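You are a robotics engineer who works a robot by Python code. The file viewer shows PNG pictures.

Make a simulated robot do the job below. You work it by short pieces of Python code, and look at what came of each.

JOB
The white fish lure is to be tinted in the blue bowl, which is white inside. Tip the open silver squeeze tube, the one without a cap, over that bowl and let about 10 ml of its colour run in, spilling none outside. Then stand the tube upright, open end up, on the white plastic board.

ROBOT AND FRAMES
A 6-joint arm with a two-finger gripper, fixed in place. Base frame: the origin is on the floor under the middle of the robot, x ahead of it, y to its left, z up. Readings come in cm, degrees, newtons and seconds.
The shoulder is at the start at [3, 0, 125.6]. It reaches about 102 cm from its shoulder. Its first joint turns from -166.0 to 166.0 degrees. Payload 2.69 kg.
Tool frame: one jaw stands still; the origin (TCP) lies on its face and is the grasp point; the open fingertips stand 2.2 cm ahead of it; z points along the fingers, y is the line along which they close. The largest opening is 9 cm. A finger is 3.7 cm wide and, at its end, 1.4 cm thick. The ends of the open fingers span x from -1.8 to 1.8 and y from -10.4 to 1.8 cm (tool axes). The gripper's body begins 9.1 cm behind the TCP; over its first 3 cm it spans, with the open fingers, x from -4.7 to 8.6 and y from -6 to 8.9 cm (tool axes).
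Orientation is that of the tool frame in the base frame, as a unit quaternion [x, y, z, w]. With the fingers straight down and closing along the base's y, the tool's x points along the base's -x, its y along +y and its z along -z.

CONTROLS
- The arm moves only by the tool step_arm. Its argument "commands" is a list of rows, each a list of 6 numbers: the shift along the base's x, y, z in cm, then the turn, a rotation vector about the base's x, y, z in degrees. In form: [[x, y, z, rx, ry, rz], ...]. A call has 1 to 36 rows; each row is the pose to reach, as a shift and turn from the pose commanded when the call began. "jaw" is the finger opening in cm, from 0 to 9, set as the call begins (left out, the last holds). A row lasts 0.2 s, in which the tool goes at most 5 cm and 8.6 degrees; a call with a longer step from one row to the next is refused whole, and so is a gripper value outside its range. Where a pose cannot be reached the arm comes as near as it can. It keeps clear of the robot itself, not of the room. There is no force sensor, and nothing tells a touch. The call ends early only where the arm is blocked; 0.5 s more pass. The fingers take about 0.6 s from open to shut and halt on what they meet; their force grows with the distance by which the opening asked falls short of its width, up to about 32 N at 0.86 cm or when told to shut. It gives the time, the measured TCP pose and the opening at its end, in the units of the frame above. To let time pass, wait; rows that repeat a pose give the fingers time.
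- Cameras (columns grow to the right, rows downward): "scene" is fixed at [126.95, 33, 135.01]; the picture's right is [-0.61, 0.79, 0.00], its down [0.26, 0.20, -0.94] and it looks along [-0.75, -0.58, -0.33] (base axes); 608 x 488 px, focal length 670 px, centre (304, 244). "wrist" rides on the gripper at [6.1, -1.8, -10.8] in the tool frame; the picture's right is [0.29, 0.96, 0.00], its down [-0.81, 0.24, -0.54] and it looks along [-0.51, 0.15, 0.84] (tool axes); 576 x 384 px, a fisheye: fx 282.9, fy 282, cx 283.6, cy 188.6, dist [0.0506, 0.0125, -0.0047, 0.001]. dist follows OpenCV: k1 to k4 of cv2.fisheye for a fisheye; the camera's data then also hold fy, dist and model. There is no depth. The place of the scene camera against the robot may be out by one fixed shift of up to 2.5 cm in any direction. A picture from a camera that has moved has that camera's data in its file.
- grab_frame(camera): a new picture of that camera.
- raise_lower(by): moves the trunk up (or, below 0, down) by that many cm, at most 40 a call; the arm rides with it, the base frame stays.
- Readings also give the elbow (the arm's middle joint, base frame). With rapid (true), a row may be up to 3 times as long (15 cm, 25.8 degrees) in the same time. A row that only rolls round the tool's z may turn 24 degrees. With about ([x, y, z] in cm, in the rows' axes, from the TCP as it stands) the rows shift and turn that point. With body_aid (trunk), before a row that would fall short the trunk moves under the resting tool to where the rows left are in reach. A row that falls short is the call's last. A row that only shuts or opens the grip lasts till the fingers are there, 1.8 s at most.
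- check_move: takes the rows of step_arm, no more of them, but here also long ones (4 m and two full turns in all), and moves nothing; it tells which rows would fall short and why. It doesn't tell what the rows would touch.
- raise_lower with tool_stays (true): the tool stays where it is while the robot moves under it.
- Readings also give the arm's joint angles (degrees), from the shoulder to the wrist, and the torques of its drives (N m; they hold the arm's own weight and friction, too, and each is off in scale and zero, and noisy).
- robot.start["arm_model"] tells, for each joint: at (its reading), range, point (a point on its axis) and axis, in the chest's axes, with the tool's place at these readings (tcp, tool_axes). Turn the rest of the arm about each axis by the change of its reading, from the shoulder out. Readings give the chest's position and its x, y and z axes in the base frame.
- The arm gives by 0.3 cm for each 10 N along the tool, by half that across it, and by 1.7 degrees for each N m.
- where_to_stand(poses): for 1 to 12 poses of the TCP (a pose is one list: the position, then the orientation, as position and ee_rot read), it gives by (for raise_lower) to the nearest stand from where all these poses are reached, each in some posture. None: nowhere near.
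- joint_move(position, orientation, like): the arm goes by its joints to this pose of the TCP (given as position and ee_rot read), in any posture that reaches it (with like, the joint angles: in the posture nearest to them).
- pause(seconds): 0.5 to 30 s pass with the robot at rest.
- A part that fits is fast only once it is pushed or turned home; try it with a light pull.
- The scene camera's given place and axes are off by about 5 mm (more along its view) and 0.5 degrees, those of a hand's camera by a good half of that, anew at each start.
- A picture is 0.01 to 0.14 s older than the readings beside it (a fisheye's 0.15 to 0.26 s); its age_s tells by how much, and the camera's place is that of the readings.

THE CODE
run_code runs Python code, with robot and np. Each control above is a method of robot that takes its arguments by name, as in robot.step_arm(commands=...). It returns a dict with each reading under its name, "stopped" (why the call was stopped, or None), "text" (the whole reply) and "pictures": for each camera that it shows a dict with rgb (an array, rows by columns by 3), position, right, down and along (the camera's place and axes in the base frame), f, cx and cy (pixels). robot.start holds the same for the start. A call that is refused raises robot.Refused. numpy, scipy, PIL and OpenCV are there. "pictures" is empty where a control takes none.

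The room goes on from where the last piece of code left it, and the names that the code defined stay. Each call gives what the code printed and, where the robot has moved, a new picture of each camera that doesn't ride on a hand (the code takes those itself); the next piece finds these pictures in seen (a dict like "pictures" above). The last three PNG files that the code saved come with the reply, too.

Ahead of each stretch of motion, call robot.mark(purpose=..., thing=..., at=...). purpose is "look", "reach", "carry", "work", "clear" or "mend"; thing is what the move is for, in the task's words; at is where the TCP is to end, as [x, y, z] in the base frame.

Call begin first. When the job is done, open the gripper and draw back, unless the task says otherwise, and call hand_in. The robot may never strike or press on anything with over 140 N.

Request:
begin()

```text
The code runs in /workdir/runs/start0.
t: 0.0
position: [21.6, -52.88, 114.24]
ee_rot: [0.0, 1.0, 0.002, -0.001]
grip_width: 9.0
joint angles: [70.7, 30.4, 0.0, 98.2, 0.0, 51.3, -70.7]
joint torques: [1.43, -24.86, 0.62, -8.87, -0.12, 0.02, -0.02]
elbow: [10.97, -22.29, 158.32]
trunk travel left (down, up): [-32.5, 21.5]
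chest position: [0.12, -0.34, 125.55]
chest axes: [[1.0, 0.0002, -0.0013], [-0.0002, 1.0, 0.0027], [0.0013, -0.0027, 1.0]]
at 0 s; pictures: scene
```

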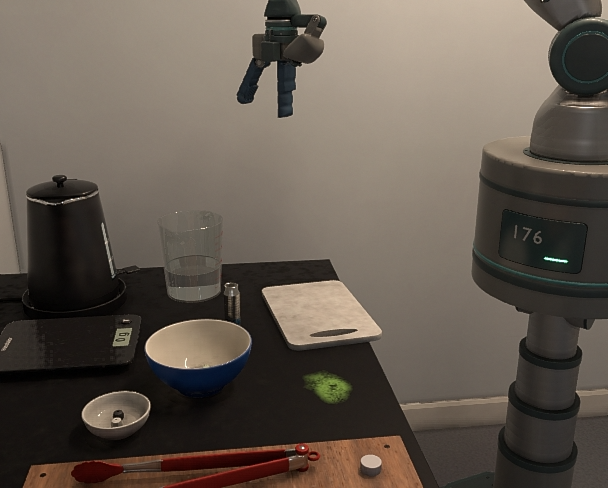

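```python
from PIL import Image
import cv2, json
print({k:v for k,v in robot.start.items() if k not in('pictures',)})
s=robot.grab_frame(camera='scene'); w=robot.grab_frame(camera='wrist')
print(s['text']); print(w['text'])
S=s['pictures']['scene']; W=w['pictures']['wrist']
print({k:v for k,v in S.items() if k!='rgb'}); print({k:v for k,v in W.items() if k!='rgb'})
Image.fromarray(S['rgb']).resize((1216,976),Image.LANCZOS).save('s.png')
Image.fromarray(W['rgb']).resize((1152,768),Image.LANCZOS).save('w.png')
Image.fromarray(S['rgb'][240:420,120:400]).resize((1400,900),Image.LANCZOS).save('c.png')
```

```text
{'stopped': None, 'text': 't: 0.0\nposition: [21.6, -52.88, 114.24]\nee_rot: [0.0, 1.0, 0.002, -0.001]\ngrip_width: 9.0\njoint angles: [70.7, 30.4, 0.0, 98.2, 0.0, 51.3, -70.7]\njoint torques: [1.43, -24.86, 0.62, -8.87, -0.12, 0.02, -0.02]\nelbow: [10.97, -22.29, 158.32]\ntrunk travel left (down, up): [-32.5, 21.5]\nchest position: [0.12, -0.34, 125.55]\nchest axes: [[1.0, 0.0002, -0.0013], [-0.0002, 1.0, 0.0027], [0.0013, -0.0027, 1.0]]', 't': 0.0, 'position': [21.6, -52.88, 114.24], 'ee_rot': [0.0, 1.0, 0.002, -0.001], 'grip_width': 9.0, 'joint angles': [70.7, 30.4, 0.0, 98.2, 0.0, 51.3, -70.7], 'joint torques': [1.43, -24.86, 0.62, -8.87, -0.12, 0.02, -0.02], 'elbow': [10.97, -22.29, 158.32], 'trunk travel left (down, up)': [-32.5, 21.5], 'chest position': [0.12, -0.34, 125.55], 'chest axes': [[1.0, 0.0002, -0.0013], [-0.0002, 1.0, 0.0027], [0.0013, -0.0027, 1.0]], 'arm_model': {'at': [70.67, 30.36, 0.0, 98.22, -0.03, 51.33, -70.67], 'range': [[-164.0, 164.0], [-84.0, 118.0], [0.0, 0.0], [2.0, 147.0], [-164.0, 164.0], [-115.0, 115.0], [-172.0, 172.0]], 'point': [[2.86, 0.29, -17.24], [2.83, 0.34, 0.07], [4.85, -5.44, 10.59], [10.7, -22.14, 33.14], [14.63, -33.31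, 28.8], [21.23, -52.14, 12.98], [21.24, -52.17, 5.98]], 'axis': [[0.0013, -0.0027, -1.0], [0.9436, 0.331, 0.0004], [0.0, 0.0, 0.0], [0.9436, 0.331, 0.0004], [0.2596, -0.7393, -0.6213], [0.9435, 0.3312, 0.0], [0.0015, -0.0043, -1.0]], 'slides': [False, False, False, False, False, False, False], 'tcp': [21.27, -52.24, -10.82], 'tool_axes': [[-1.0, -0.0003, -0.0015], [-0.0003, 1.0, -0.0043], [0.0015, -0.0043, -1.0]]}}
taken
taken
{'position': array([126.95,  33.  , 135.01]), 'right': array([-0.6116,  0.7911,  0.    ]), 'down': array([ 0.2629,  0.2033, -0.9432]), 'along': array([-0.7462, -0.5769, -0.3323]), 'f': 670.4, 'cx': 304.0, 'cy': 244.0, 'age_s': 0.085}
{'position': array([ 15.61, -54.76, 125.16]), 'right': array([-2.876e-01,  9.578e-01,  9.000e-04]), 'down': array([0.8097, 0.2426, 0.5344]), 'along': array([ 0.5116,  0.1543, -0.8452]), 'f': 282.9, 'cx': 283.6, 'cy': 188.6, 'fy': 282.0, 'dist': array([ 0.0506,  0.0125, -0.0047,  0.001 ]), 'model': 'fisheye', 'age_s': 0.235}
at 0 s; pictures: s.png, w.png, c.png
```

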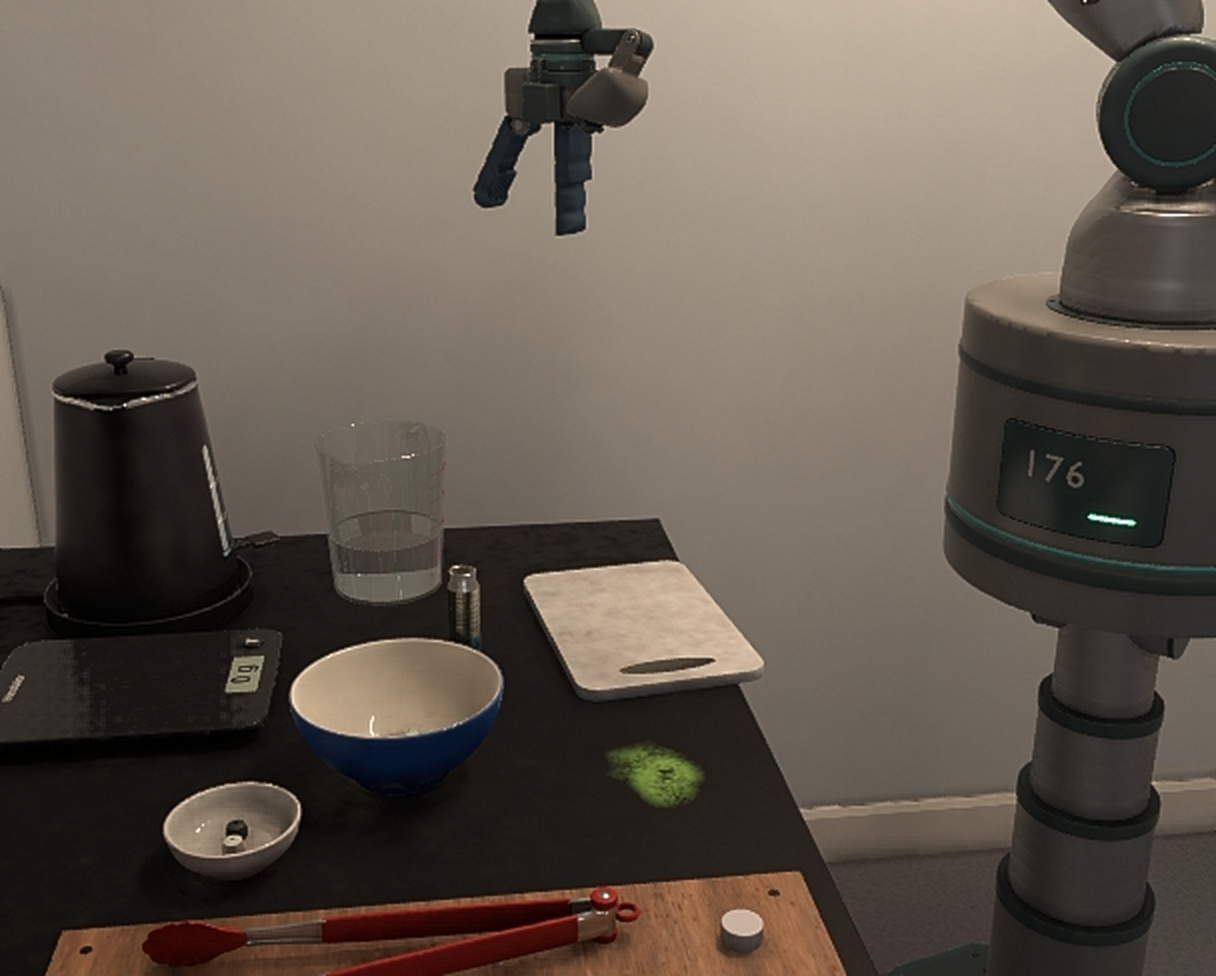

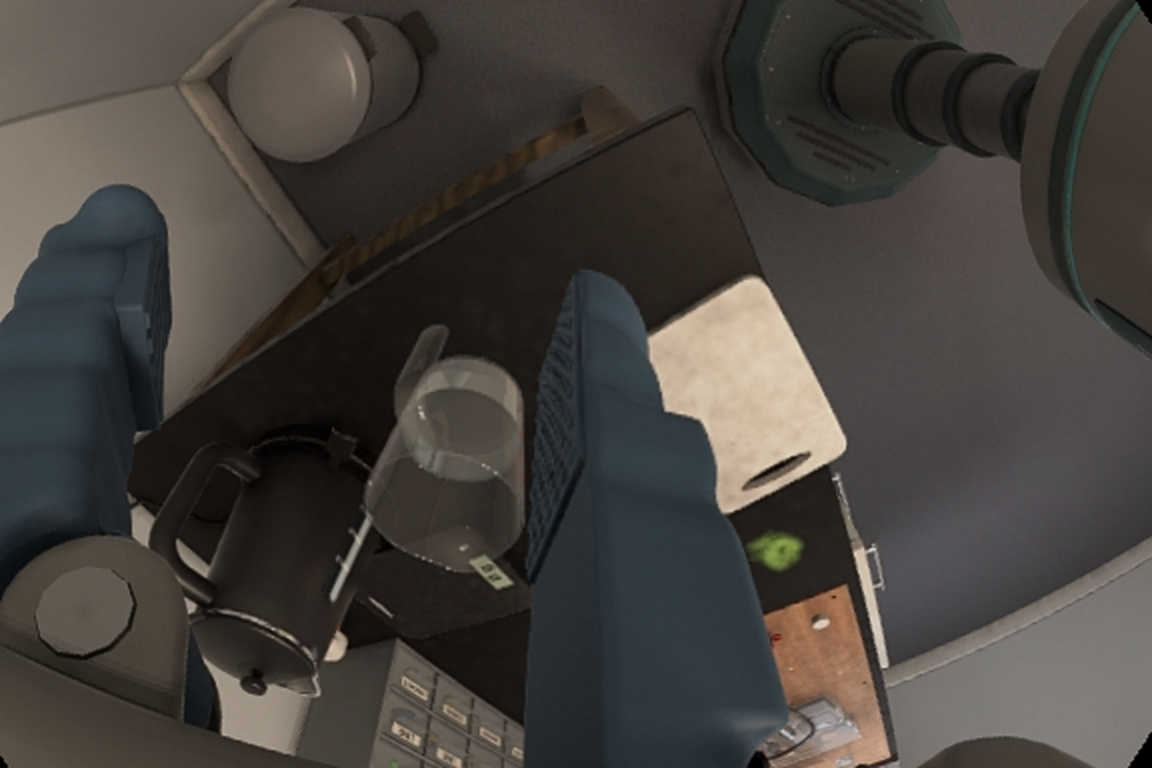

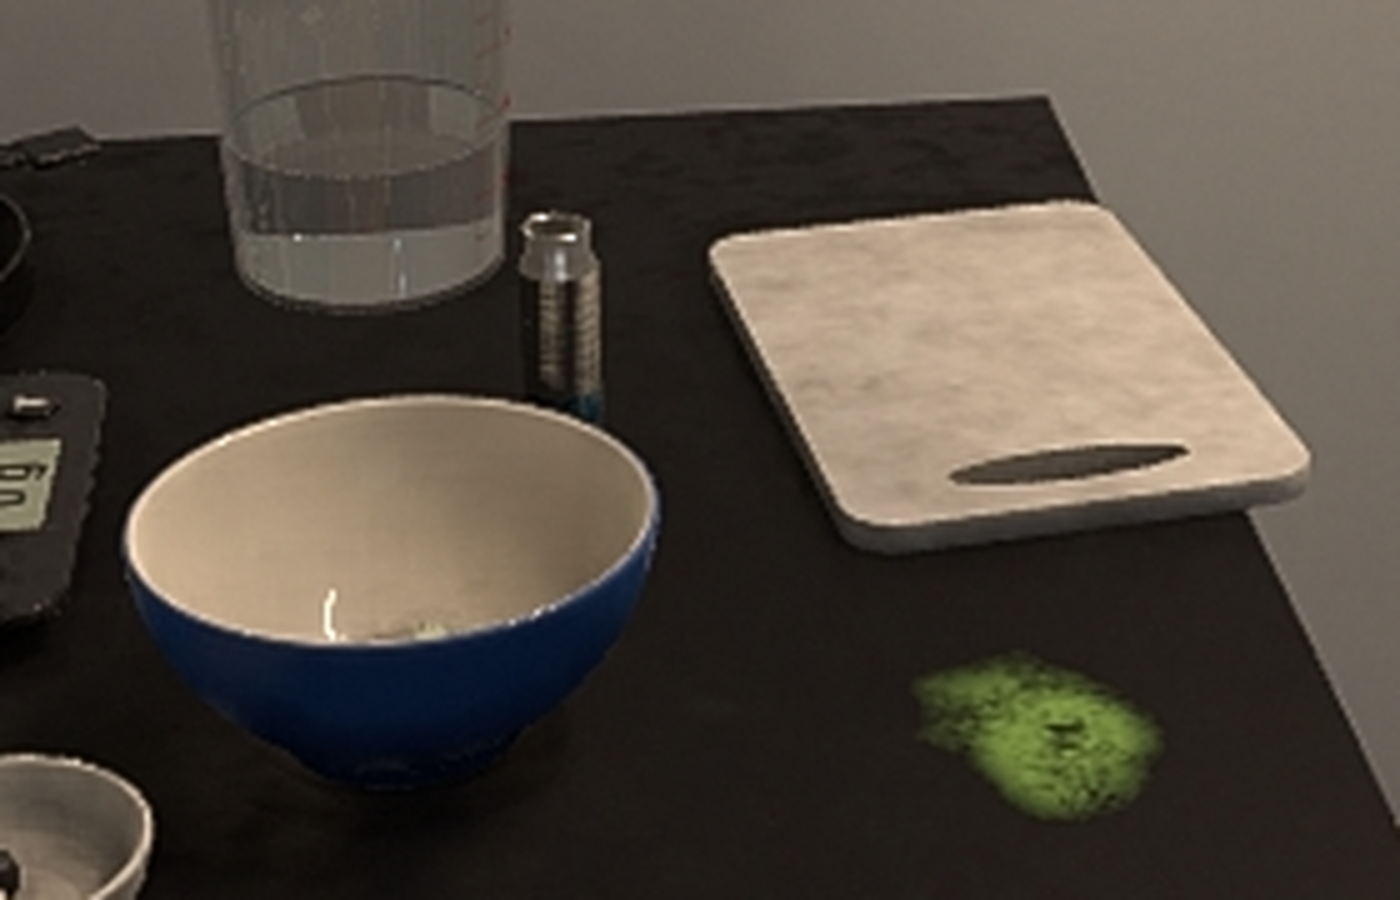

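```python
from scipy.spatial.transform import Rotation as Rot
def ray(C,u,v):
    if C.get('model')=='fisheye':
        x=(u-C['cx'])/C['f']; y=(v-C['cy'])/C['fy']; td=np.hypot(x,y); k=C['dist']; t=td
        for _ in range(20):
            t-= (t*(1+k[0]*t**2+k[1]*t**4+k[2]*t**6+k[3]*t**8)-td)/(1+3*k[0]*t**2+5*k[1]*t**4+7*k[2]*t**6+9*k[3]*t**8)
        d=np.array([np.sin(t)*x/td,np.sin(t)*y/td,np.cos(t)])
    else:
        d=np.array([(u-C['cx'])/C['f'],(v-C['cy'])/C['f'],1.])
    d=d[0]*C['right']+d[1]*C['down']+d[2]*C['along']
    return np.array(C['position'],float),d/np.linalg.norm(d)
def proj(C,P):
    P=np.atleast_2d(np.array(P,float))-C['position']
    x=P@C['right'];y=P@C['down'];z=P@C['along']
    if C.get('model')=='fisheye':
        r=np.hypot(x,y)+1e-12;t=np.arctan2(r,z);k=C['dist'];td=t*(1+k[0]*t**2+k[1]*t**4+k[2]*t**6+k[3]*t**8)
        return np.stack([C['cx']+C['f']*td*x/r,C['cy']+C['fy']*td*y/r],1)
    return np.stack([C['cx']+C['f']*x/z,C['cy']+C['f']*y/z],1)
def tri(*rs):
    A=np.zeros((3,3));b=np.zeros(3)
    for o,d in rs:
        M=np.eye(3)-np.outer(d,d);A+=M;b+=M@o
    p=np.linalg.solve(A,b)
    return p.round(2),[round(float(np.linalg.norm(np.cross(p-o,d))),2) for o,d in rs]
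def onz(C,u,v,z):
    o,d=ray(C,u,v);return (o+d*(z-o[2])/d[2]).round(2)
def crop(C,x0,y0,x1,y1,k,name,gamma=1,grid=0):
    im=C['rgb'][y0:y1,x0:x1]
    im=(255*(im/255.)**gamma).astype(np.uint8)
    im=cv2.resize(im,None,fx=k,fy=k,interpolation=cv2.INTER_CUBIC)
    if grid:
        for x in range((x0//grid+1)*grid,x1,grid):
            X=int((x-x0+.5)*k); cv2.line(im,(X,0),(X,10),(255,255,0),1); cv2.putText(im,str(x),(X-12,22),0,.4,(255,255,0),1)
        for y in range((y0//grid+1)*grid,y1,grid):
            Y=int((y-y0+.5)*k); cv2.line(im,(0,Y),(10,Y),(255,255,0),1); cv2.putText(im,str(y),(12,Y+4),0,.4,(255,255,0),1)
    Image.fromarray(im).save(name); return im
S0,W0=S,W
pairs={'stain':((328,387),(388,275)),'corner':((329.5,259.5),(346,53.5)),'cap':((370.5,461),(410.5,311)),'slot':((334,332.5),(388.5,235)),'bcorner':((340,281),(378,138.5)),'wood':((400,436),(423,292)),'kettleknob':((59,178),(126,342)),'disp':((122.5,337),(245,286))}
for k,(a,b) in pairs.items(): print(k,tri(ray(S,*a),ray(W,*b)))
print(proj(S,[21.6,-52.88,114.24-2.2]))
crop(S,210,270,260,335,16,'c.png',0.7,5)
crop(S,220,0,340,130,8,'d.png',0.7,10)
```

```text
stain (array([ 57.44, -16.25,  82.96]), [0.05, 0.05])
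corner (array([ 16.47, -45.35,  83.8 ]), [0.09, 0.09])
cap (array([69.24, -1.58, 84.03]), [0.01, 0.01])
slot (array([ 44.92, -24.01,  84.35]), [0.1, 0.1])
bcorner (array([ 26.8 , -35.66,  84.61]), [0.1, 0.1])
wood (array([61.68, -2.01, 83.08]), [0.12, 0.12])
kettleknob (array([ 63.95, -67.99, 106.76]), [0.96, 0.96])
disp (array([ 68.2 , -48.6 ,  84.94]), [0.56, 0.56])
[[286.68272338 128.02538766]]
at 0 s; pictures: c.png, d.png
```

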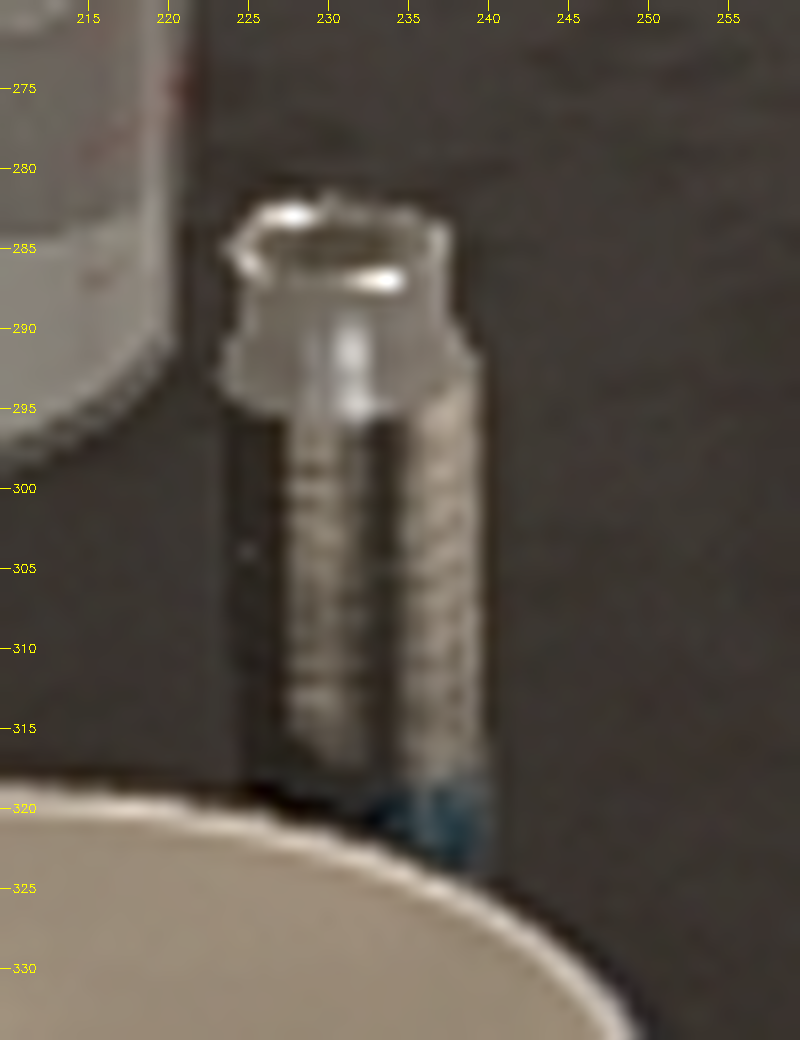

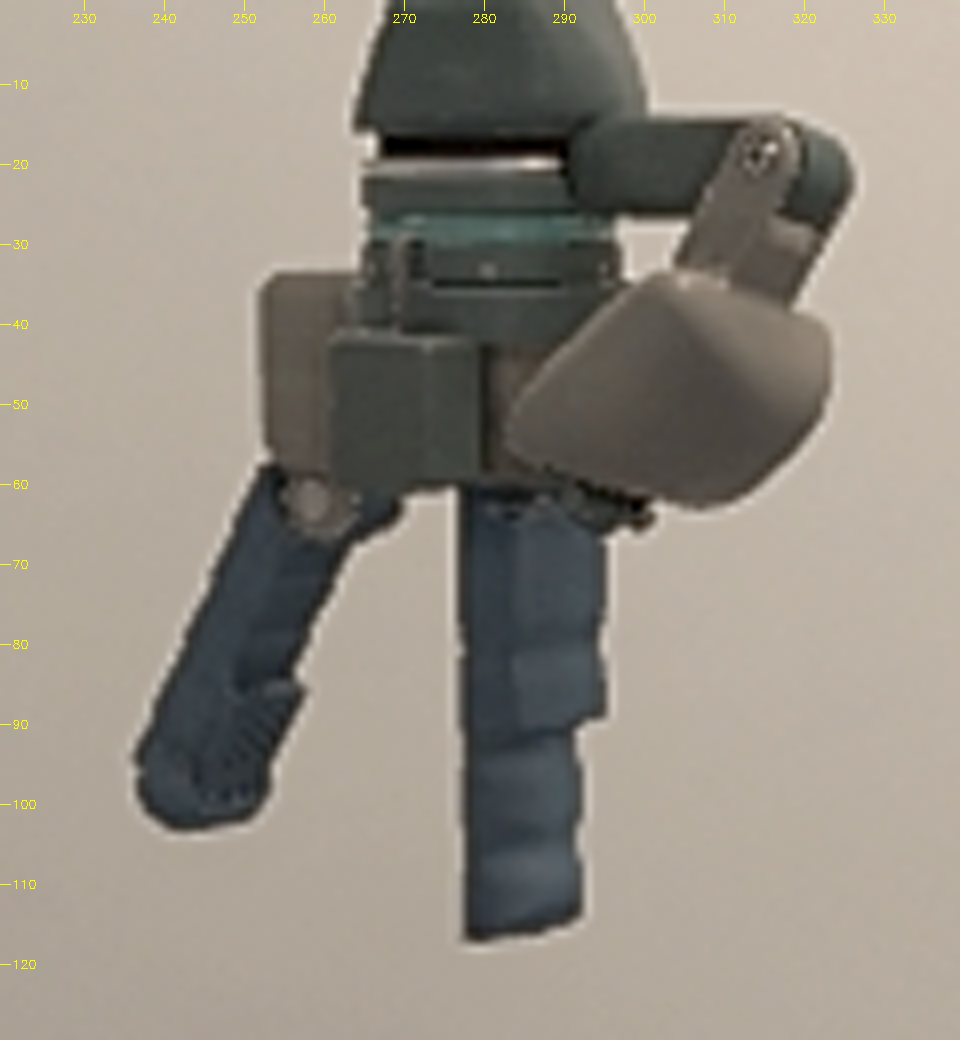

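```python
Sc=dict(S0); Sc['position']=S0['position']+0.8*S0['right']+2.2*S0['down']
for k,(a,b) in pairs.items(): print(k,tri(ray(Sc,*a),ray(W0,*b)))
for z in (80,81,82):
    print(z,'bowl foot',onz(Sc,200,390,z),'jug',onz(Sc,194,291,z),'tube foot?',onz(Sc,232,322,z),onz(Sc,232,330,z))
    print('  board',[onz(Sc,u,v,z+1.2) for u,v in((261,288),(340,279),(384,334),(291,346))])
    print('  rim',[onz(Sc,u,v,z+7.5) for u,v in((145,349),(251,341),(205,319),(192,369))])
crop(W0,170,100,450,384,4,'c.png',0.6,20)
crop(S0,0,170,304,420,4,'d.png',0.6,20)
```

```text
stain (array([ 58.66, -14.73,  81.57]), [0.24, 0.24])
corner (array([ 16.38, -44.66,  81.55]), [0.13, 0.13])
cap (array([7.059e+01, 4.000e-02, 8.294e+01]), [0.19, 0.19])
slot (array([ 45.95, -22.57,  82.73]), [0.14, 0.14])
bcorner (array([ 27.24, -34.57,  82.62]), [0.29, 0.29])
wood (array([62.97, -0.4 , 81.88]), [0.22, 0.22])
kettleknob (array([ 64.12, -67.67, 105.59]), [0.16, 0.16])
disp (array([ 68.95, -47.83,  83.53]), [0.34, 0.34])
80 bowl foot [ 68.56 -30.44  80.  ] jug [ 43.68 -57.92  80.  ] tube foot? [ 49.21 -42.35  80.  ] [ 51.51 -40.17  80.  ]
  board [array([ 36.52, -46.54,  81.2 ]), array([ 23.27, -36.94,  81.2 ]), array([ 38.67, -17.24,  81.2 ]), array([ 51.54, -26.95,  81.2 ])]
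  rim [array([ 74.04, -35.27,  87.5 ]), array([ 63.09, -25.05,  87.5 ]), array([ 62.03, -35.55,  87.5 ]), array([ 73.84, -25.93,  87.5 ])]
81 bowl foot [ 69.66 -29.22  81.  ] jug [ 45.25 -56.18  81.  ] tube foot? [ 50.68 -40.9   81.  ] [ 52.94 -38.76  81.  ]
  board [array([ 38.27, -44.98,  82.2 ]), array([ 25.27, -35.57,  82.2 ]), array([ 40.38, -16.24,  82.2 ]), array([ 53.  , -25.77,  82.2 ])]
  rim [array([ 75.2 , -33.74,  88.5 ]), array([ 64.5 , -23.74,  88.5 ]), array([ 63.46, -34.02,  88.5 ]), array([ 75.01, -24.61,  88.5 ])]
82 bowl foot [ 70.77 -28.    82.  ] jug [ 46.83 -54.44  82.  ] tube foot? [ 52.15 -39.46  82.  ] [ 54.36 -37.36  82.  ]
  board [array([ 40.02, -43.42,  83.2 ]), array([ 27.28, -34.2 ,  83.2 ]), array([ 42.09, -15.25,  83.2 ]), array([ 54.46, -24.59,  83.2 ])]
  rim [array([ 76.37, -32.22,  89.5 ]), array([ 65.9 , -22.44,  89.5 ]), array([ 64.89, -32.49,  89.5 ]), array([ 76.18, -23.29,  89.5 ])]
at 0 s; pictures: c.png, d.png
```

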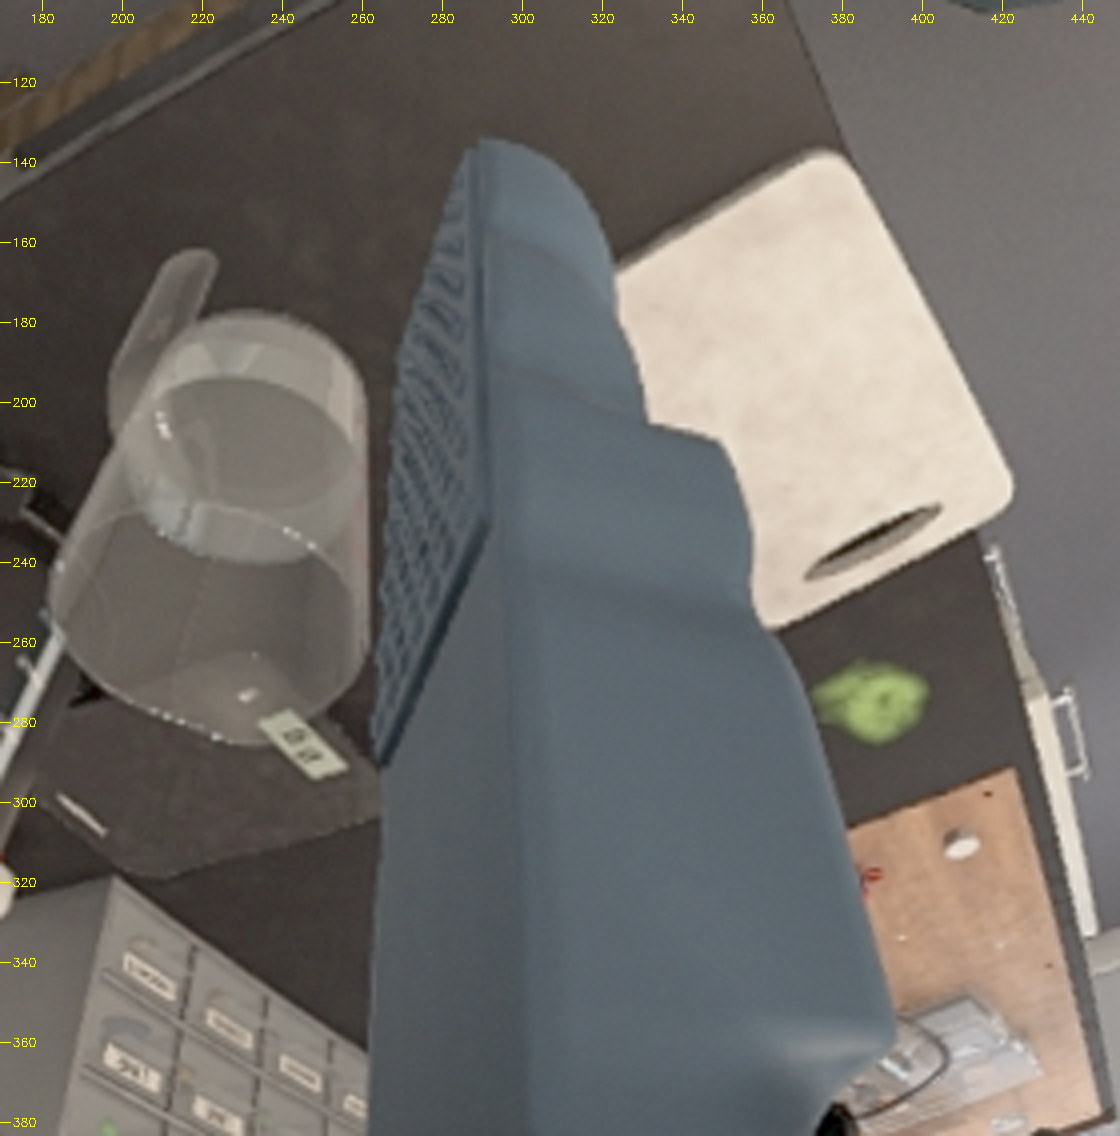

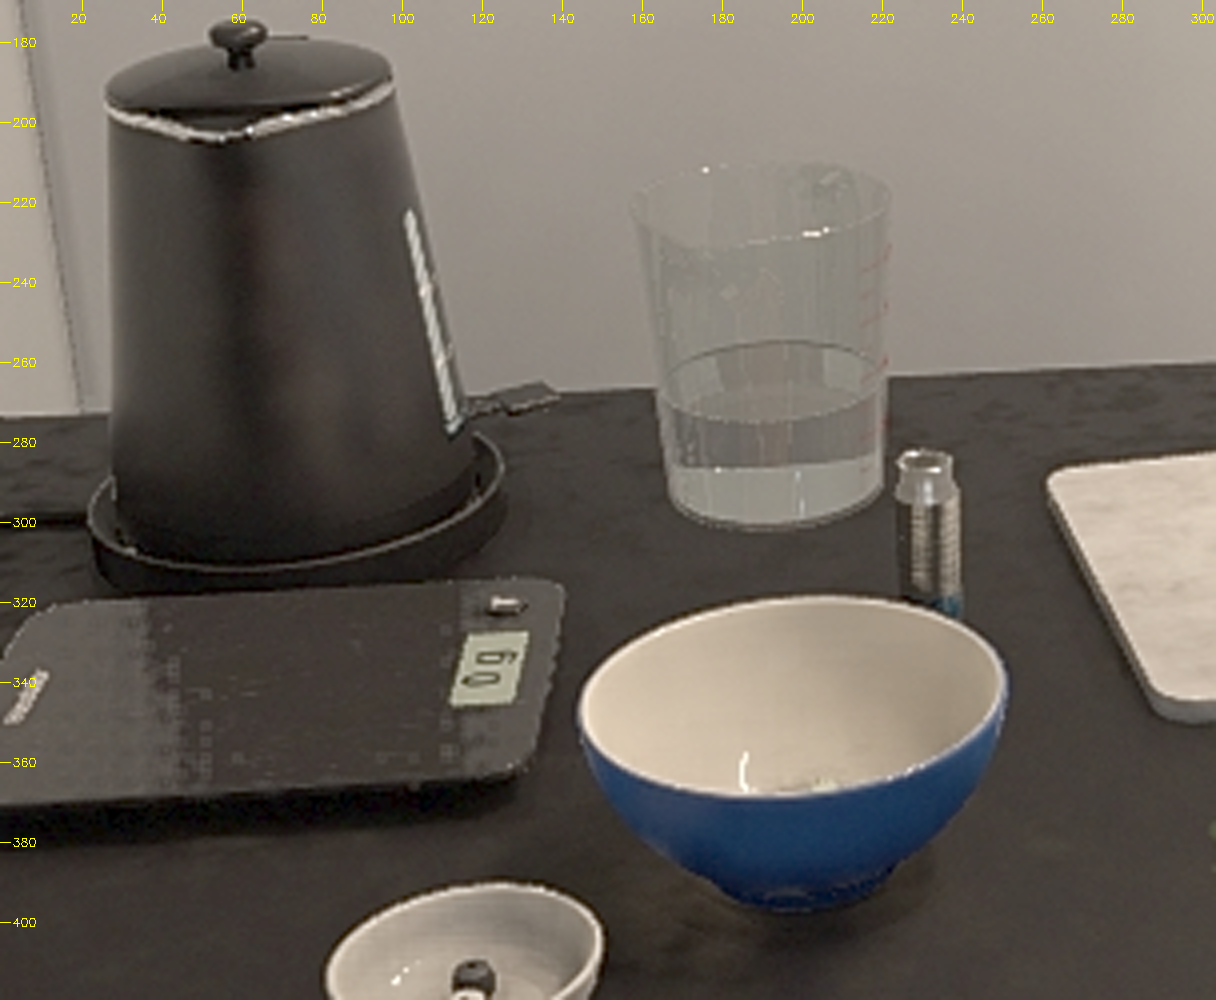

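```python
from scipy.optimize import least_squares
AM=robot.start['arm_model']; CH=np.array(robot.start['chest position']); CA=np.array(robot.start['chest axes']).T
def fk(q,dz=0):
    R=np.eye(3);t=np.zeros(3);pts=[]
    for i in range(7):
        p=np.array(AM['point'][i]);pts.append(CH+[0,0,dz]+CA@(R@p+t))
        if i==2: continue
        a=np.array(AM['axis'][i]);a=a/np.linalg.norm(a)
        Ri=Rot.from_rotvec(a*np.radians(q[i]-AM['at'][i])).as_matrix()
        t=R@(p-Ri@p)+t;R=R@Ri
    return CH+[0,0,dz]+CA@(R@np.array(AM['tcp'])+t),Rot.from_matrix(CA@R@np.array(AM['tool_axes']).T),pts
def ik(P,R,q0,dz=0):
    idx=[0,1,3,4,5,6]
    def f(x):
        q=np.zeros(7);q[idx]=x;p,r,_=fk(q,dz)
        return np.r_[p-P,np.degrees((r*R.inv()).as_rotvec())*.5]
    s=least_squares(f,np.array(q0,float)[idx]);q=np.zeros(7);q[idx]=s.x
    return q.round(1),round(float(np.linalg.norm(s.fun)),2)
def Rg(az,ph):
    a=np.radians(az);p=np.radians(ph);f=np.array([np.cos(a),np.sin(a),0]);u=np.array([0,0,1.])
    z=np.cos(p)*f-np.sin(p)*u;x=np.sin(p)*f+np.cos(p)*u
    return Rot.from_matrix(np.c_[x,np.cross(z,x),z])
def tipR(dir_az,ang):
    a=np.radians(dir_az);return Rot.from_rotvec(np.array([-np.sin(a),np.cos(a),0])*np.radians(ang))
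np.set_printoptions(suppress=True,linewidth=160)
print(fk(AM['at'])[0])
for az in(-80,-65,-50,-35,-20,-10):
  for q0 in([36,50,0,80,0,-10,170],[36,50,0,80,90,20,90],[36,50,0,80,-90,20,-90]):
    R=Rg(az,45);q,e=ik(np.array([53,-39,86.5]),R,q0)
    q2,e2=ik(np.array([40,-30,87.7]),R,q)
    qq=q
    for ang in(0,20,40,60,85):
        qq,e3=ik(np.array([68,-30,93.]),tipR(az+60,ang)*R,qq)
    print(az,q,e,'board',q2,'pour',qq,e3)
```

```text
[ 21.386382 -52.546532 114.561301]
-80 [ 25.5  66.    0.   98.9  69.7 -37.9 159.9] 0.0 board [ 21.5  60.5   0.  126.4  53.2 -48.9 187.8] pour [  13.2   97.7    0.    11.6  139.2 -112.3   29.4] 10.1
-80 [ 25.5  66.    0.   98.9  69.7 -37.9 159.9] 0.0 board [ 21.5  60.5   0.  126.4  53.2 -48.9 187.8] pour [  13.2   97.7    0.    11.6  139.2 -112.3   29.4] 10.1
-80 [  25.5   66.     0.    99.  -110.3   37.9  -20.1] 0.0 board [  21.5   60.5    0.   126.4 -126.8   48.9    7.8] pour [  13.2   97.7    0.    11.6  -40.8  112.3 -150.6] 10.1
-65 [ 29.   64.6   0.  104.8  43.9 -36.9 169.7] 0.0 board [ 26.2  60.8   0.  131.3  32.8 -54.8 189.2] pour [  10.8   99.     0.    11.6  130.8 -106.6   20.8] 6.89
-65 [ 29.   64.6   0.  104.8  43.9 -36.9 169.7] 0.0 board [ 26.2  60.8   0.  131.3  32.8 -54.8 189.2] pour [  10.8   99.     0.    11.6  130.8 -106.6   20.8] 6.89
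-65 [  29.    64.6    0.   104.9 -136.2   36.9  -10.3] 0.0 board [  26.3   60.8    0.   131.3 -147.2   54.8    9.2] pour [  10.8   99.     0.    11.6  -49.2  106.6 -159.2] 6.89
-50 [ 33.6  63.9   0.  108.3  19.  -37.6 176.4] 0.0 board [ 33.1  61.2   0.  134.2  13.7 -59.9 185.1] pour [   9.1  100.3    0.    11.6  124.  -100.5   14. ] 3.25
-50 [ 33.6  63.9   0.  108.3  19.  -37.6 176.4] 0.0 board [ 33.1  61.2   0.  134.2  13.7 -59.9 185.1] pour [   9.1  100.3    0.    11.6  124.  -100.5   14. ] 3.25
-50 [  33.7   63.9    0.   108.4 -161.    37.6   -3.6] 0.0 board [  33.2   61.2    0.   134.2 -166.3   59.9    5.1] pour [   9.1  100.3    0.    11.6  -56.   100.5 -165.9] 3.25
-35 [ 39.   63.8   0.  109.2  -4.6 -38.  180.8] 0.0 board [ 41.2  61.3   0.  134.8  -5.  -61.  178.1] pour [  7.8  93.3   0.   28.8 118.4 -88.8  16.4] 0.0
-35 [ 39.   63.8   0.  109.2 175.4  38.    0.8] 0.0 board [ 41.2  61.3   0.  134.8 175.   61.   -2. ] pour [   7.8   93.3    0.    28.8  298.4   88.8 -163.6] 0.0
-35 [  39.    63.8    0.   109.2 -184.6   38.     0.8] 0.0 board [  41.2   61.3    0.   134.8 -185.    61.    -2. ] pour [   7.8   93.3    0.    28.8  -61.6   88.8 -163.6] 0.0
-20 [ 44.2  64.1   0.  107.3 -28.5 -37.3 185.8] 0.0 board [ 48.8  61.    0.  132.9 -23.8 -57.5 172.1] pour [  7.2  80.8   0.   57.6 107.2 -72.3  27.2] 0.0
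-20 [ 44.2  64.1   0.  107.3 151.5  37.3   5.8] 0.0 board [ 48.8  61.    0.  132.9 156.2  57.5  -7.9] pour [   7.2   80.8    0.    57.6  287.2   72.3 -152.8] 0.0
-20 [  44.2   64.1    0.   107.3  -28.5  -37.3 -174.2] 0.0 board [  48.8   61.     0.   132.9  -23.8  -57.5 -187.9] pour [   7.2   80.8    0.    57.6  107.2  -72.3 -332.8] 0.0
-10 [ 47.1  64.7   0.  104.6 -45.3 -36.9 190.8] 0.0 board [ 52.9  60.7   0.  130.5 -36.7 -53.6 170.6] pour [  7.4  76.1   0.   69.5  96.8 -64.7  33.4] 0.0
-10 [ 47.2  64.7   0.  104.6 134.7  36.9  10.8] 0.0 board [ 52.9  60.7   0.  130.5 143.2  53.6  -9.4] pour [   7.4   76.1    0.    69.5  276.8   64.7 -146.6] 0.0
-10 [  47.1   64.7    0.   104.6  -45.3  -36.9 -169.2] 0.0 board [  52.9   60.7    0.   130.5  -36.7  -53.6 -189.4] pour [   7.4   76.1    0.    69.5   96.8  -64.7 -326.6] 0.0
at 0 s; pictures: none, as the robot has not moved
```

```python
from scipy.spatial.transform import Slerp
state={'p':np.array(robot.start['position']),'R':Rot.from_quat(robot.start['ee_rot']),'q':robot.start['joint angles']}
cmd={'p':state['p'].copy(),'R':state['R']}
def rows_for(poses):
    return [[*(np.array(p)-cmd['p']).round(3).tolist(),*np.degrees((R*cmd['R'].inv()).as_rotvec()).round(3).tolist()] for p,R in poses]
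def ease(n):
    t=np.arange(1,n+1)/n; return 0.5*t+0.5*(3*t**2-2*t**3)
def seg(p0,R0,p1,R1,n,ctrl=None):
    sl=Slerp([0,1],Rot.concatenate([R0,R1]));out=[]
    p0=np.array(p0,float);p1=np.array(p1,float)
    for t in ease(n):
        p=p0+(p1-p0)*t if ctrl is None else (1-t)**2*p0+2*t*(1-t)*np.array(ctrl)+t*t*p1
        out.append((p,sl(min(t,1))))
    return out
def go(poses,jaw=None):
    kw={} if jaw is None else {'jaw':jaw}
    r=robot.step_arm(commands=rows_for(poses),**kw)
    cmd['p']=np.array(poses[-1][0],float);cmd['R']=poses[-1][1]
    state.update(p=np.array(r['position']),R=Rot.from_quat(r['ee_rot']),q=r['joint angles'],r=r)
    print(r['text']); print('err',(state['p']-cmd['p']).round(2),np.degrees((state['R']*cmd['R'].inv()).as_rotvec()).round(2),'stopped',r['stopped'])
    return r
def trace(poses,every=2):
    q=state['q']
    for i,(p,R) in enumerate(poses):
        q,e=ik(np.array(p),R,q)
        if i%every==0 or i==len(poses)-1: print(i,np.round(p,1),q,e)
    return q
AZ=-62;PH=45
R1=Rg(AZ,PH)
P1=np.array([48.5,-34.5,103.])
path=seg(cmd['p'],cmd['R'],P1,R1,20,ctrl=[36,-38,114])
q=trace(path)
print(robot.check_move(commands=rows_for(path))['text'])
for rho in (0,40,80,110,135):
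    R=R1*Rot.from_rotvec([0,0,-np.radians(rho)])
    q,e=ik(np.array([70,-32,93.]),R,q); ax=(R*R1.inv()).apply([0,0,1]); print(rho,q,e,np.degrees(np.arccos(ax[2])))
```

```text
0 [ 22.4 -52.  114.2] [ 69.   30.2   0.   99.2  -1.6  49.9 -71.1] 0.0
2 [ 24.6 -49.9 114.1] [ 64.6  27.7   0.  104.   -6.2  45.2 -72.1] 0.0
4 [ 27.4 -47.3 113.7] [ 59.   25.4   0.  109.2 -13.3  39.5 -71.7] 0.0
6 [ 30.5 -44.6 113. ] [ 52.5  23.9   0.  114.3 -23.8  33.6 -68.8] 0.0
8 [ 33.8 -42.  112. ] [ 45.9  23.7   0.  118.7 -38.9  28.4 -62. ] 0.0
10 [ 37.2 -39.7 110.6] [ 39.8  24.9   0.  122.1 -59.1  25.1 -50.6] 0.0
12 [ 40.4 -37.8 108.9] [ 34.8  27.4   0.  124.4 -82.1  24.4 -37.1] 0.0
14 [ 43.3 -36.4 107. ] [  31.2   30.8    0.   125.7 -102.8   26.1  -26. ] 0.0
16 [ 45.8 -35.4 105.2] [  29.    34.4    0.   126.  -118.5   29.1  -19.6] 0.0
18 [ 47.8 -34.7 103.6] [  27.9   37.5    0.   125.7 -129.1   31.9  -16.9] 0.0
19 [ 48.5 -34.5 103. ] [  27.6   38.7    0.   125.5 -132.7   33.   -16.4] 0.0
every row is in reach
0 [ 16.2  64.6   0.   83.3 -94.7  30.6 -48.5] 0.0 0.0
40 [ 16.2  64.6   0.   83.3 -94.7  30.6 -88.5] 0.0 27.9908907177828
80 [  16.2   64.6    0.    83.3  -94.7   30.6 -128.5] 0.0 54.0680416796497
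110 [  16.2   64.6    0.    83.3  -94.7   30.6 -158.5] 0.0 70.79252027465583
135 [  16.2   64.6    0.    83.3  -94.7   30.6 -183.5] 0.0 81.57894188185058
at 0 s; pictures: scene
```

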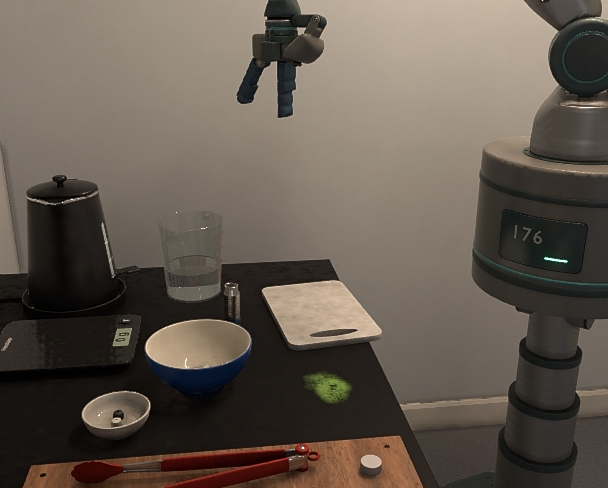

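```python
robot.mark(purpose='reach',thing='open silver squeeze tube',at=P1.tolist())
r=go(path,jaw=6.5)
def wrist(name='w.png',g=0.75):
    C=robot.grab_frame(camera='wrist')['pictures']['wrist']; crop(C,0,0,576,384,2.5,name,g,20); return C
W1=wrist(); S1=robot.grab_frame(camera='scene')['pictures']['scene']
print({k:v for k,v in W1.items() if k!='rgb'})
```

```text
t: 5.1
position: [48.27, -34.31, 103.25]
ee_rot: [0.793, -0.474, 0.327, 0.195]
grip_width: 6.48
joint angles: [27.8, 37.6, 0.0, 126.7, -133.5, 32.8, -16.0]
joint torques: [2.02, -23.4, 0.5, -4.95, -0.34, 1.08, 0.04]
elbow: [27.52, -12.97, 155.23]
joints allow a turn about the tool's z of: [190.0, -150.0]
trunk travel left (down, up): [-32.5, 21.5]
chest position: [0.29, -0.1, 125.7]
chest axes: [[1.0, 0.0, -0.0026], [0.0, 1.0, 0.0012], [0.0026, -0.0012, 1.0]]
err [-0.23  0.19  0.25] [0.2  0.06 0.28] stopped None
{'position': array([ 48.38, -30.63, 115.33]), 'right': array([-0.7467, -0.6335,  0.2028]), 'down': array([-0.6646,  0.723 , -0.1887]), 'along': array([-0.0271, -0.2757, -0.9608]), 'f': 282.9, 'cx': 283.6, 'cy': 188.6, 'fy': 282.0, 'dist': array([ 0.0506,  0.0125, -0.0047,  0.001 ]), 'model': 'fisheye', 'age_s': 0.239}
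at 5 s; pictures: scene, w.png
```

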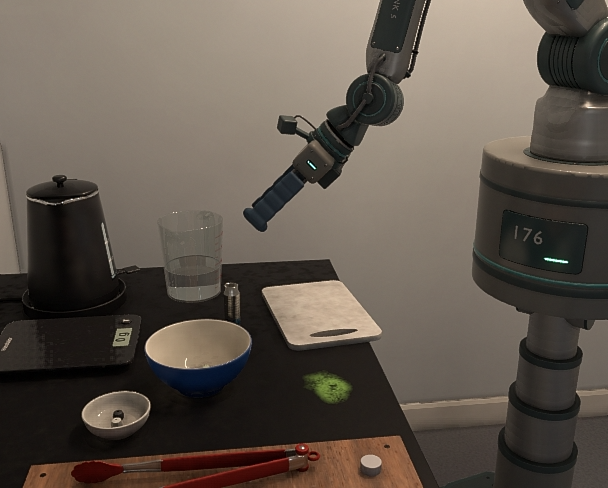

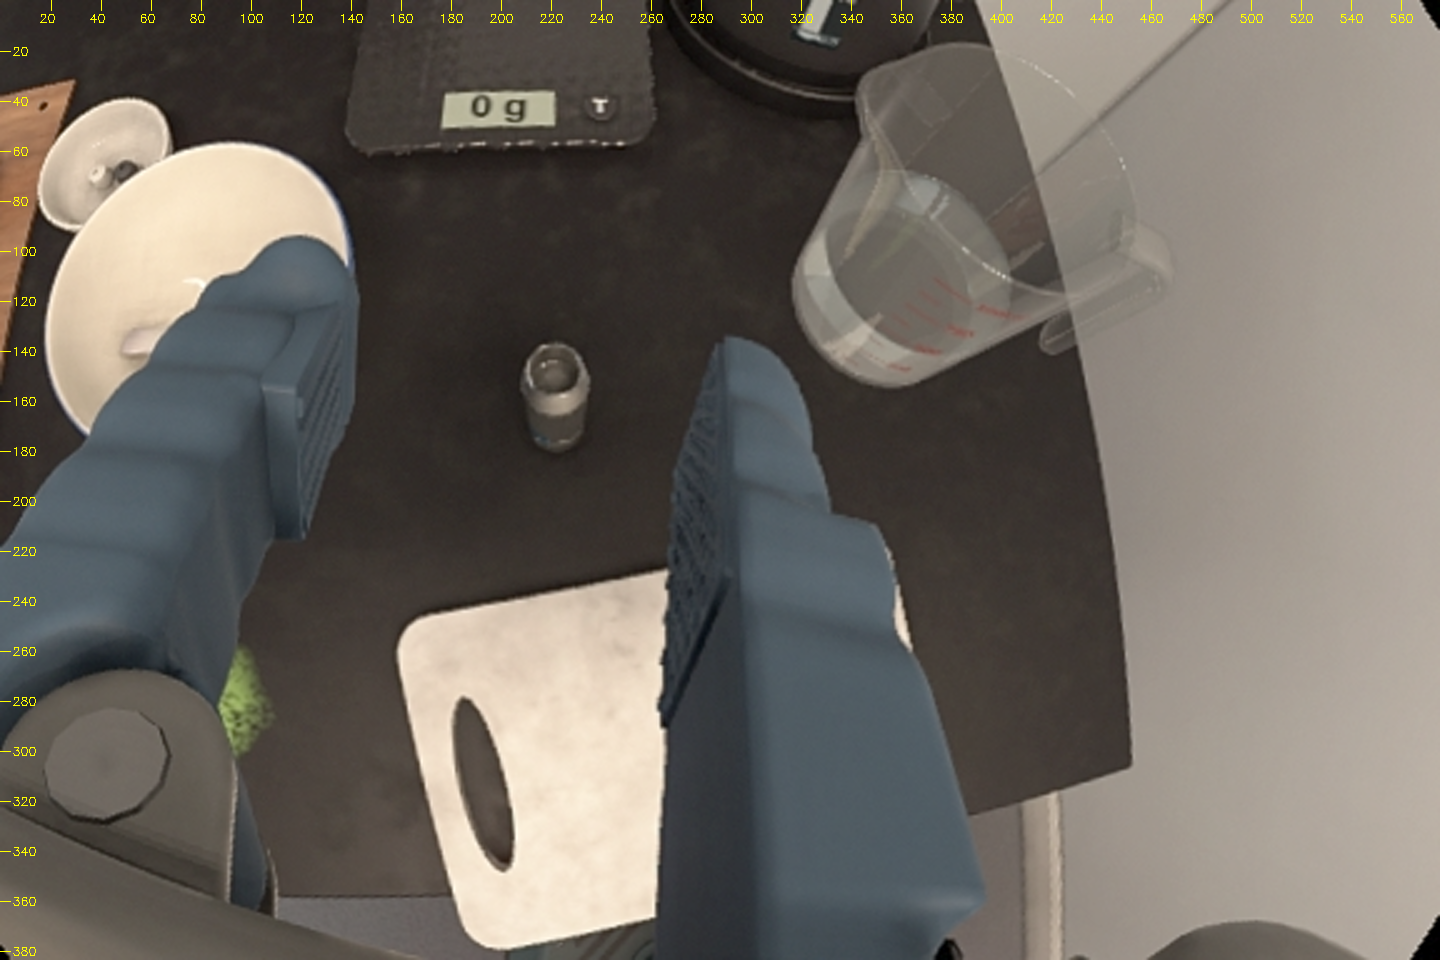

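```python
def avg(cam,n=6):
    Cs=[robot.grab_frame(camera=cam)['pictures'][cam] for _ in range(n)]
    C=dict(Cs[-1]); C['rgb']=np.mean([c['rgb'].astype(float) for c in Cs],0).round().astype(np.uint8); 
    return C
W1=avg('wrist'); S1=avg('scene')
crop(W1,195,128,250,188,16,'c.png',0.7,5)
crop(S1,230,100,360,240,7,'d.png',0.7,10)
crop(W1,0,20,280,200,5,'e.png',1,10)
print(tri(ray(Sc,230.7,284.8),ray(W1,221,146.5)))
print('corner',tri(ray(W0,346,53.5),ray(W1,452,305.5)),'slot',tri(ray(W0,388.5,235),ray(W1,193,313)),'disp',tri(ray(W0,245,286),ray(W1,199,43)))
```

```text
(array([ 54.62, -36.89,  90.39]), [0.08, 0.08])
corner (array([ 16.27, -44.47,  81.58]), [0.34, 0.34]) slot (array([ 46.02, -22.31,  82.6 ]), [0.29, 0.29]) disp (array([ 69.93, -47.82,  82.82]), [0.25, 0.25])
at 5 s; pictures: c.png, d.png, e.png
```

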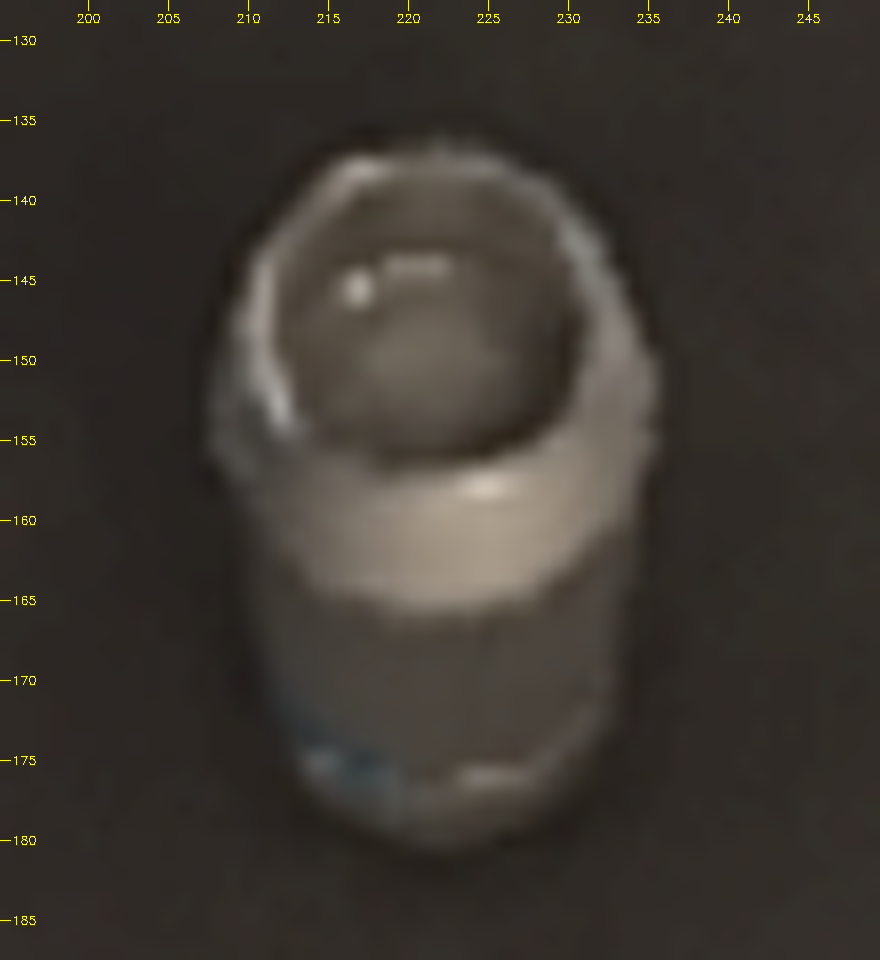

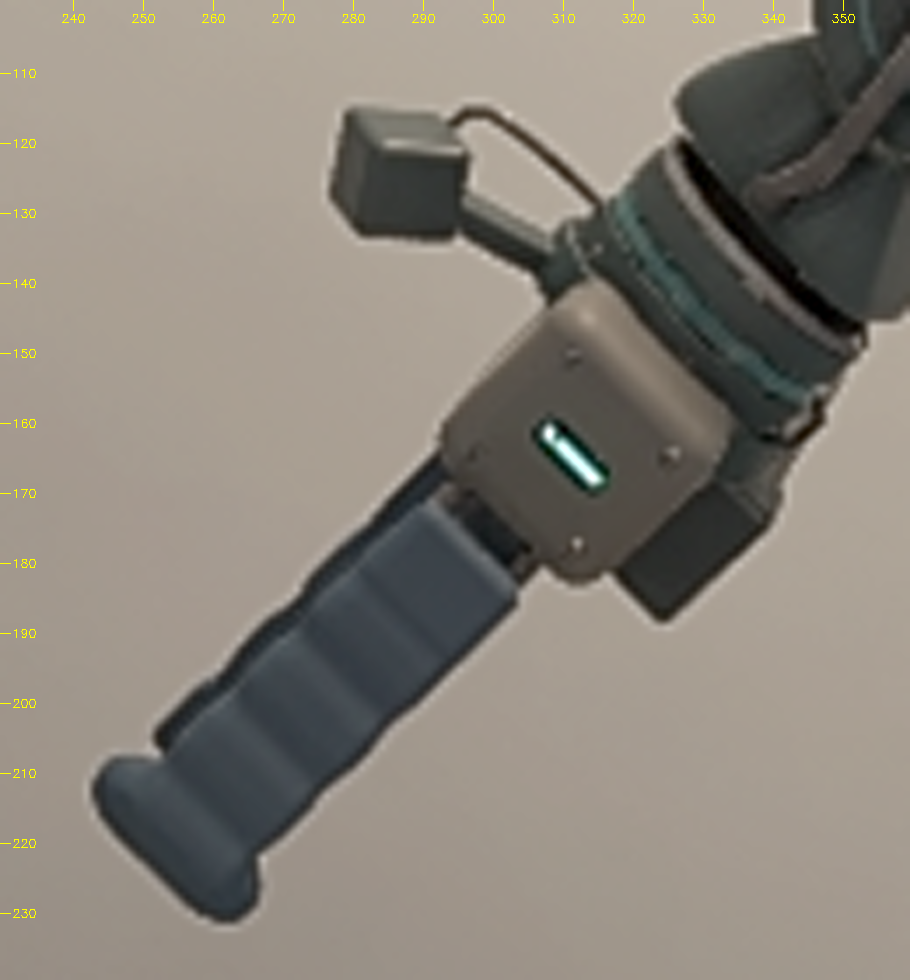

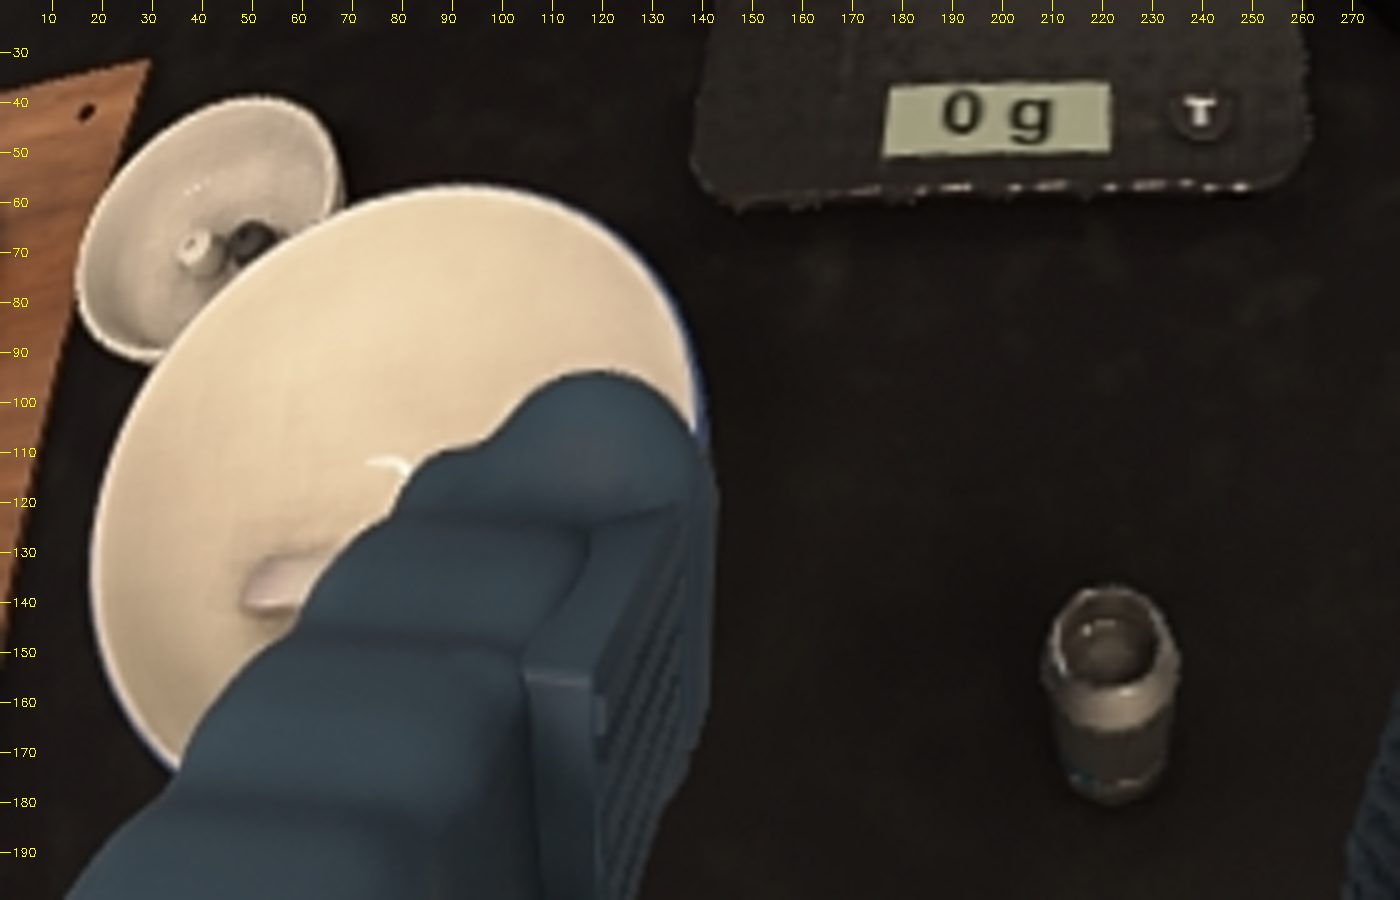

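```python
T=np.array([54.6,-36.9,0]); rt=R1.apply([0,1,0]); fw=np.array([np.cos(np.radians(AZ)),np.sin(np.radians(AZ)),0])
P2=T+rt*2.0+[0,0,94.5]+np.array([0.2,-0.2,-0.2])
robot.mark(purpose='reach',thing='open silver squeeze tube',at=P2.round(1).tolist())
r=go(seg(cmd['p'],cmd['R'],P2,R1,6,ctrl=P2+[-0.8,0.8,4]),jaw=5.5)
W2=avg('wrist'); S2=avg('scene'); crop(W2,0,0,576,384,2.5,'w.png',0.75,20)
u,v=proj(W2,[54.6,-36.9,90.4])[0]; print(u,v)
crop(W2,int(u)-35,int(v)-30,int(u)+35,int(v)+50,12,'c.png',0.6,5)
```

```text
t: 6.8
position: [52.79, -37.85, 94.56]
ee_rot: [0.794, -0.474, 0.326, 0.195]
grip_width: 5.48
joint angles: [28.9, 52.7, 0.0, 113.4, -136.7, 33.7, -13.5]
joint torques: [1.59, -27.25, 0.54, -5.17, -0.36, 1.14, 0.08]
elbow: [33.62, -16.87, 147.07]
joints allow a turn about the tool's z of: [180.0, -160.0]
trunk travel left (down, up): [-32.5, 21.5]
chest position: [0.34, -0.13, 125.7]
chest axes: [[1.0, 0.0, -0.003], [0.0, 1.0, 0.0015], [0.003, -0.0015, 1.0]]
err [-0.24  0.19  0.26] [0.28 0.19 0.31] stopped None
236.80520956106255 188.20072187445552
at 7 s; pictures: scene, w.png, c.png
```

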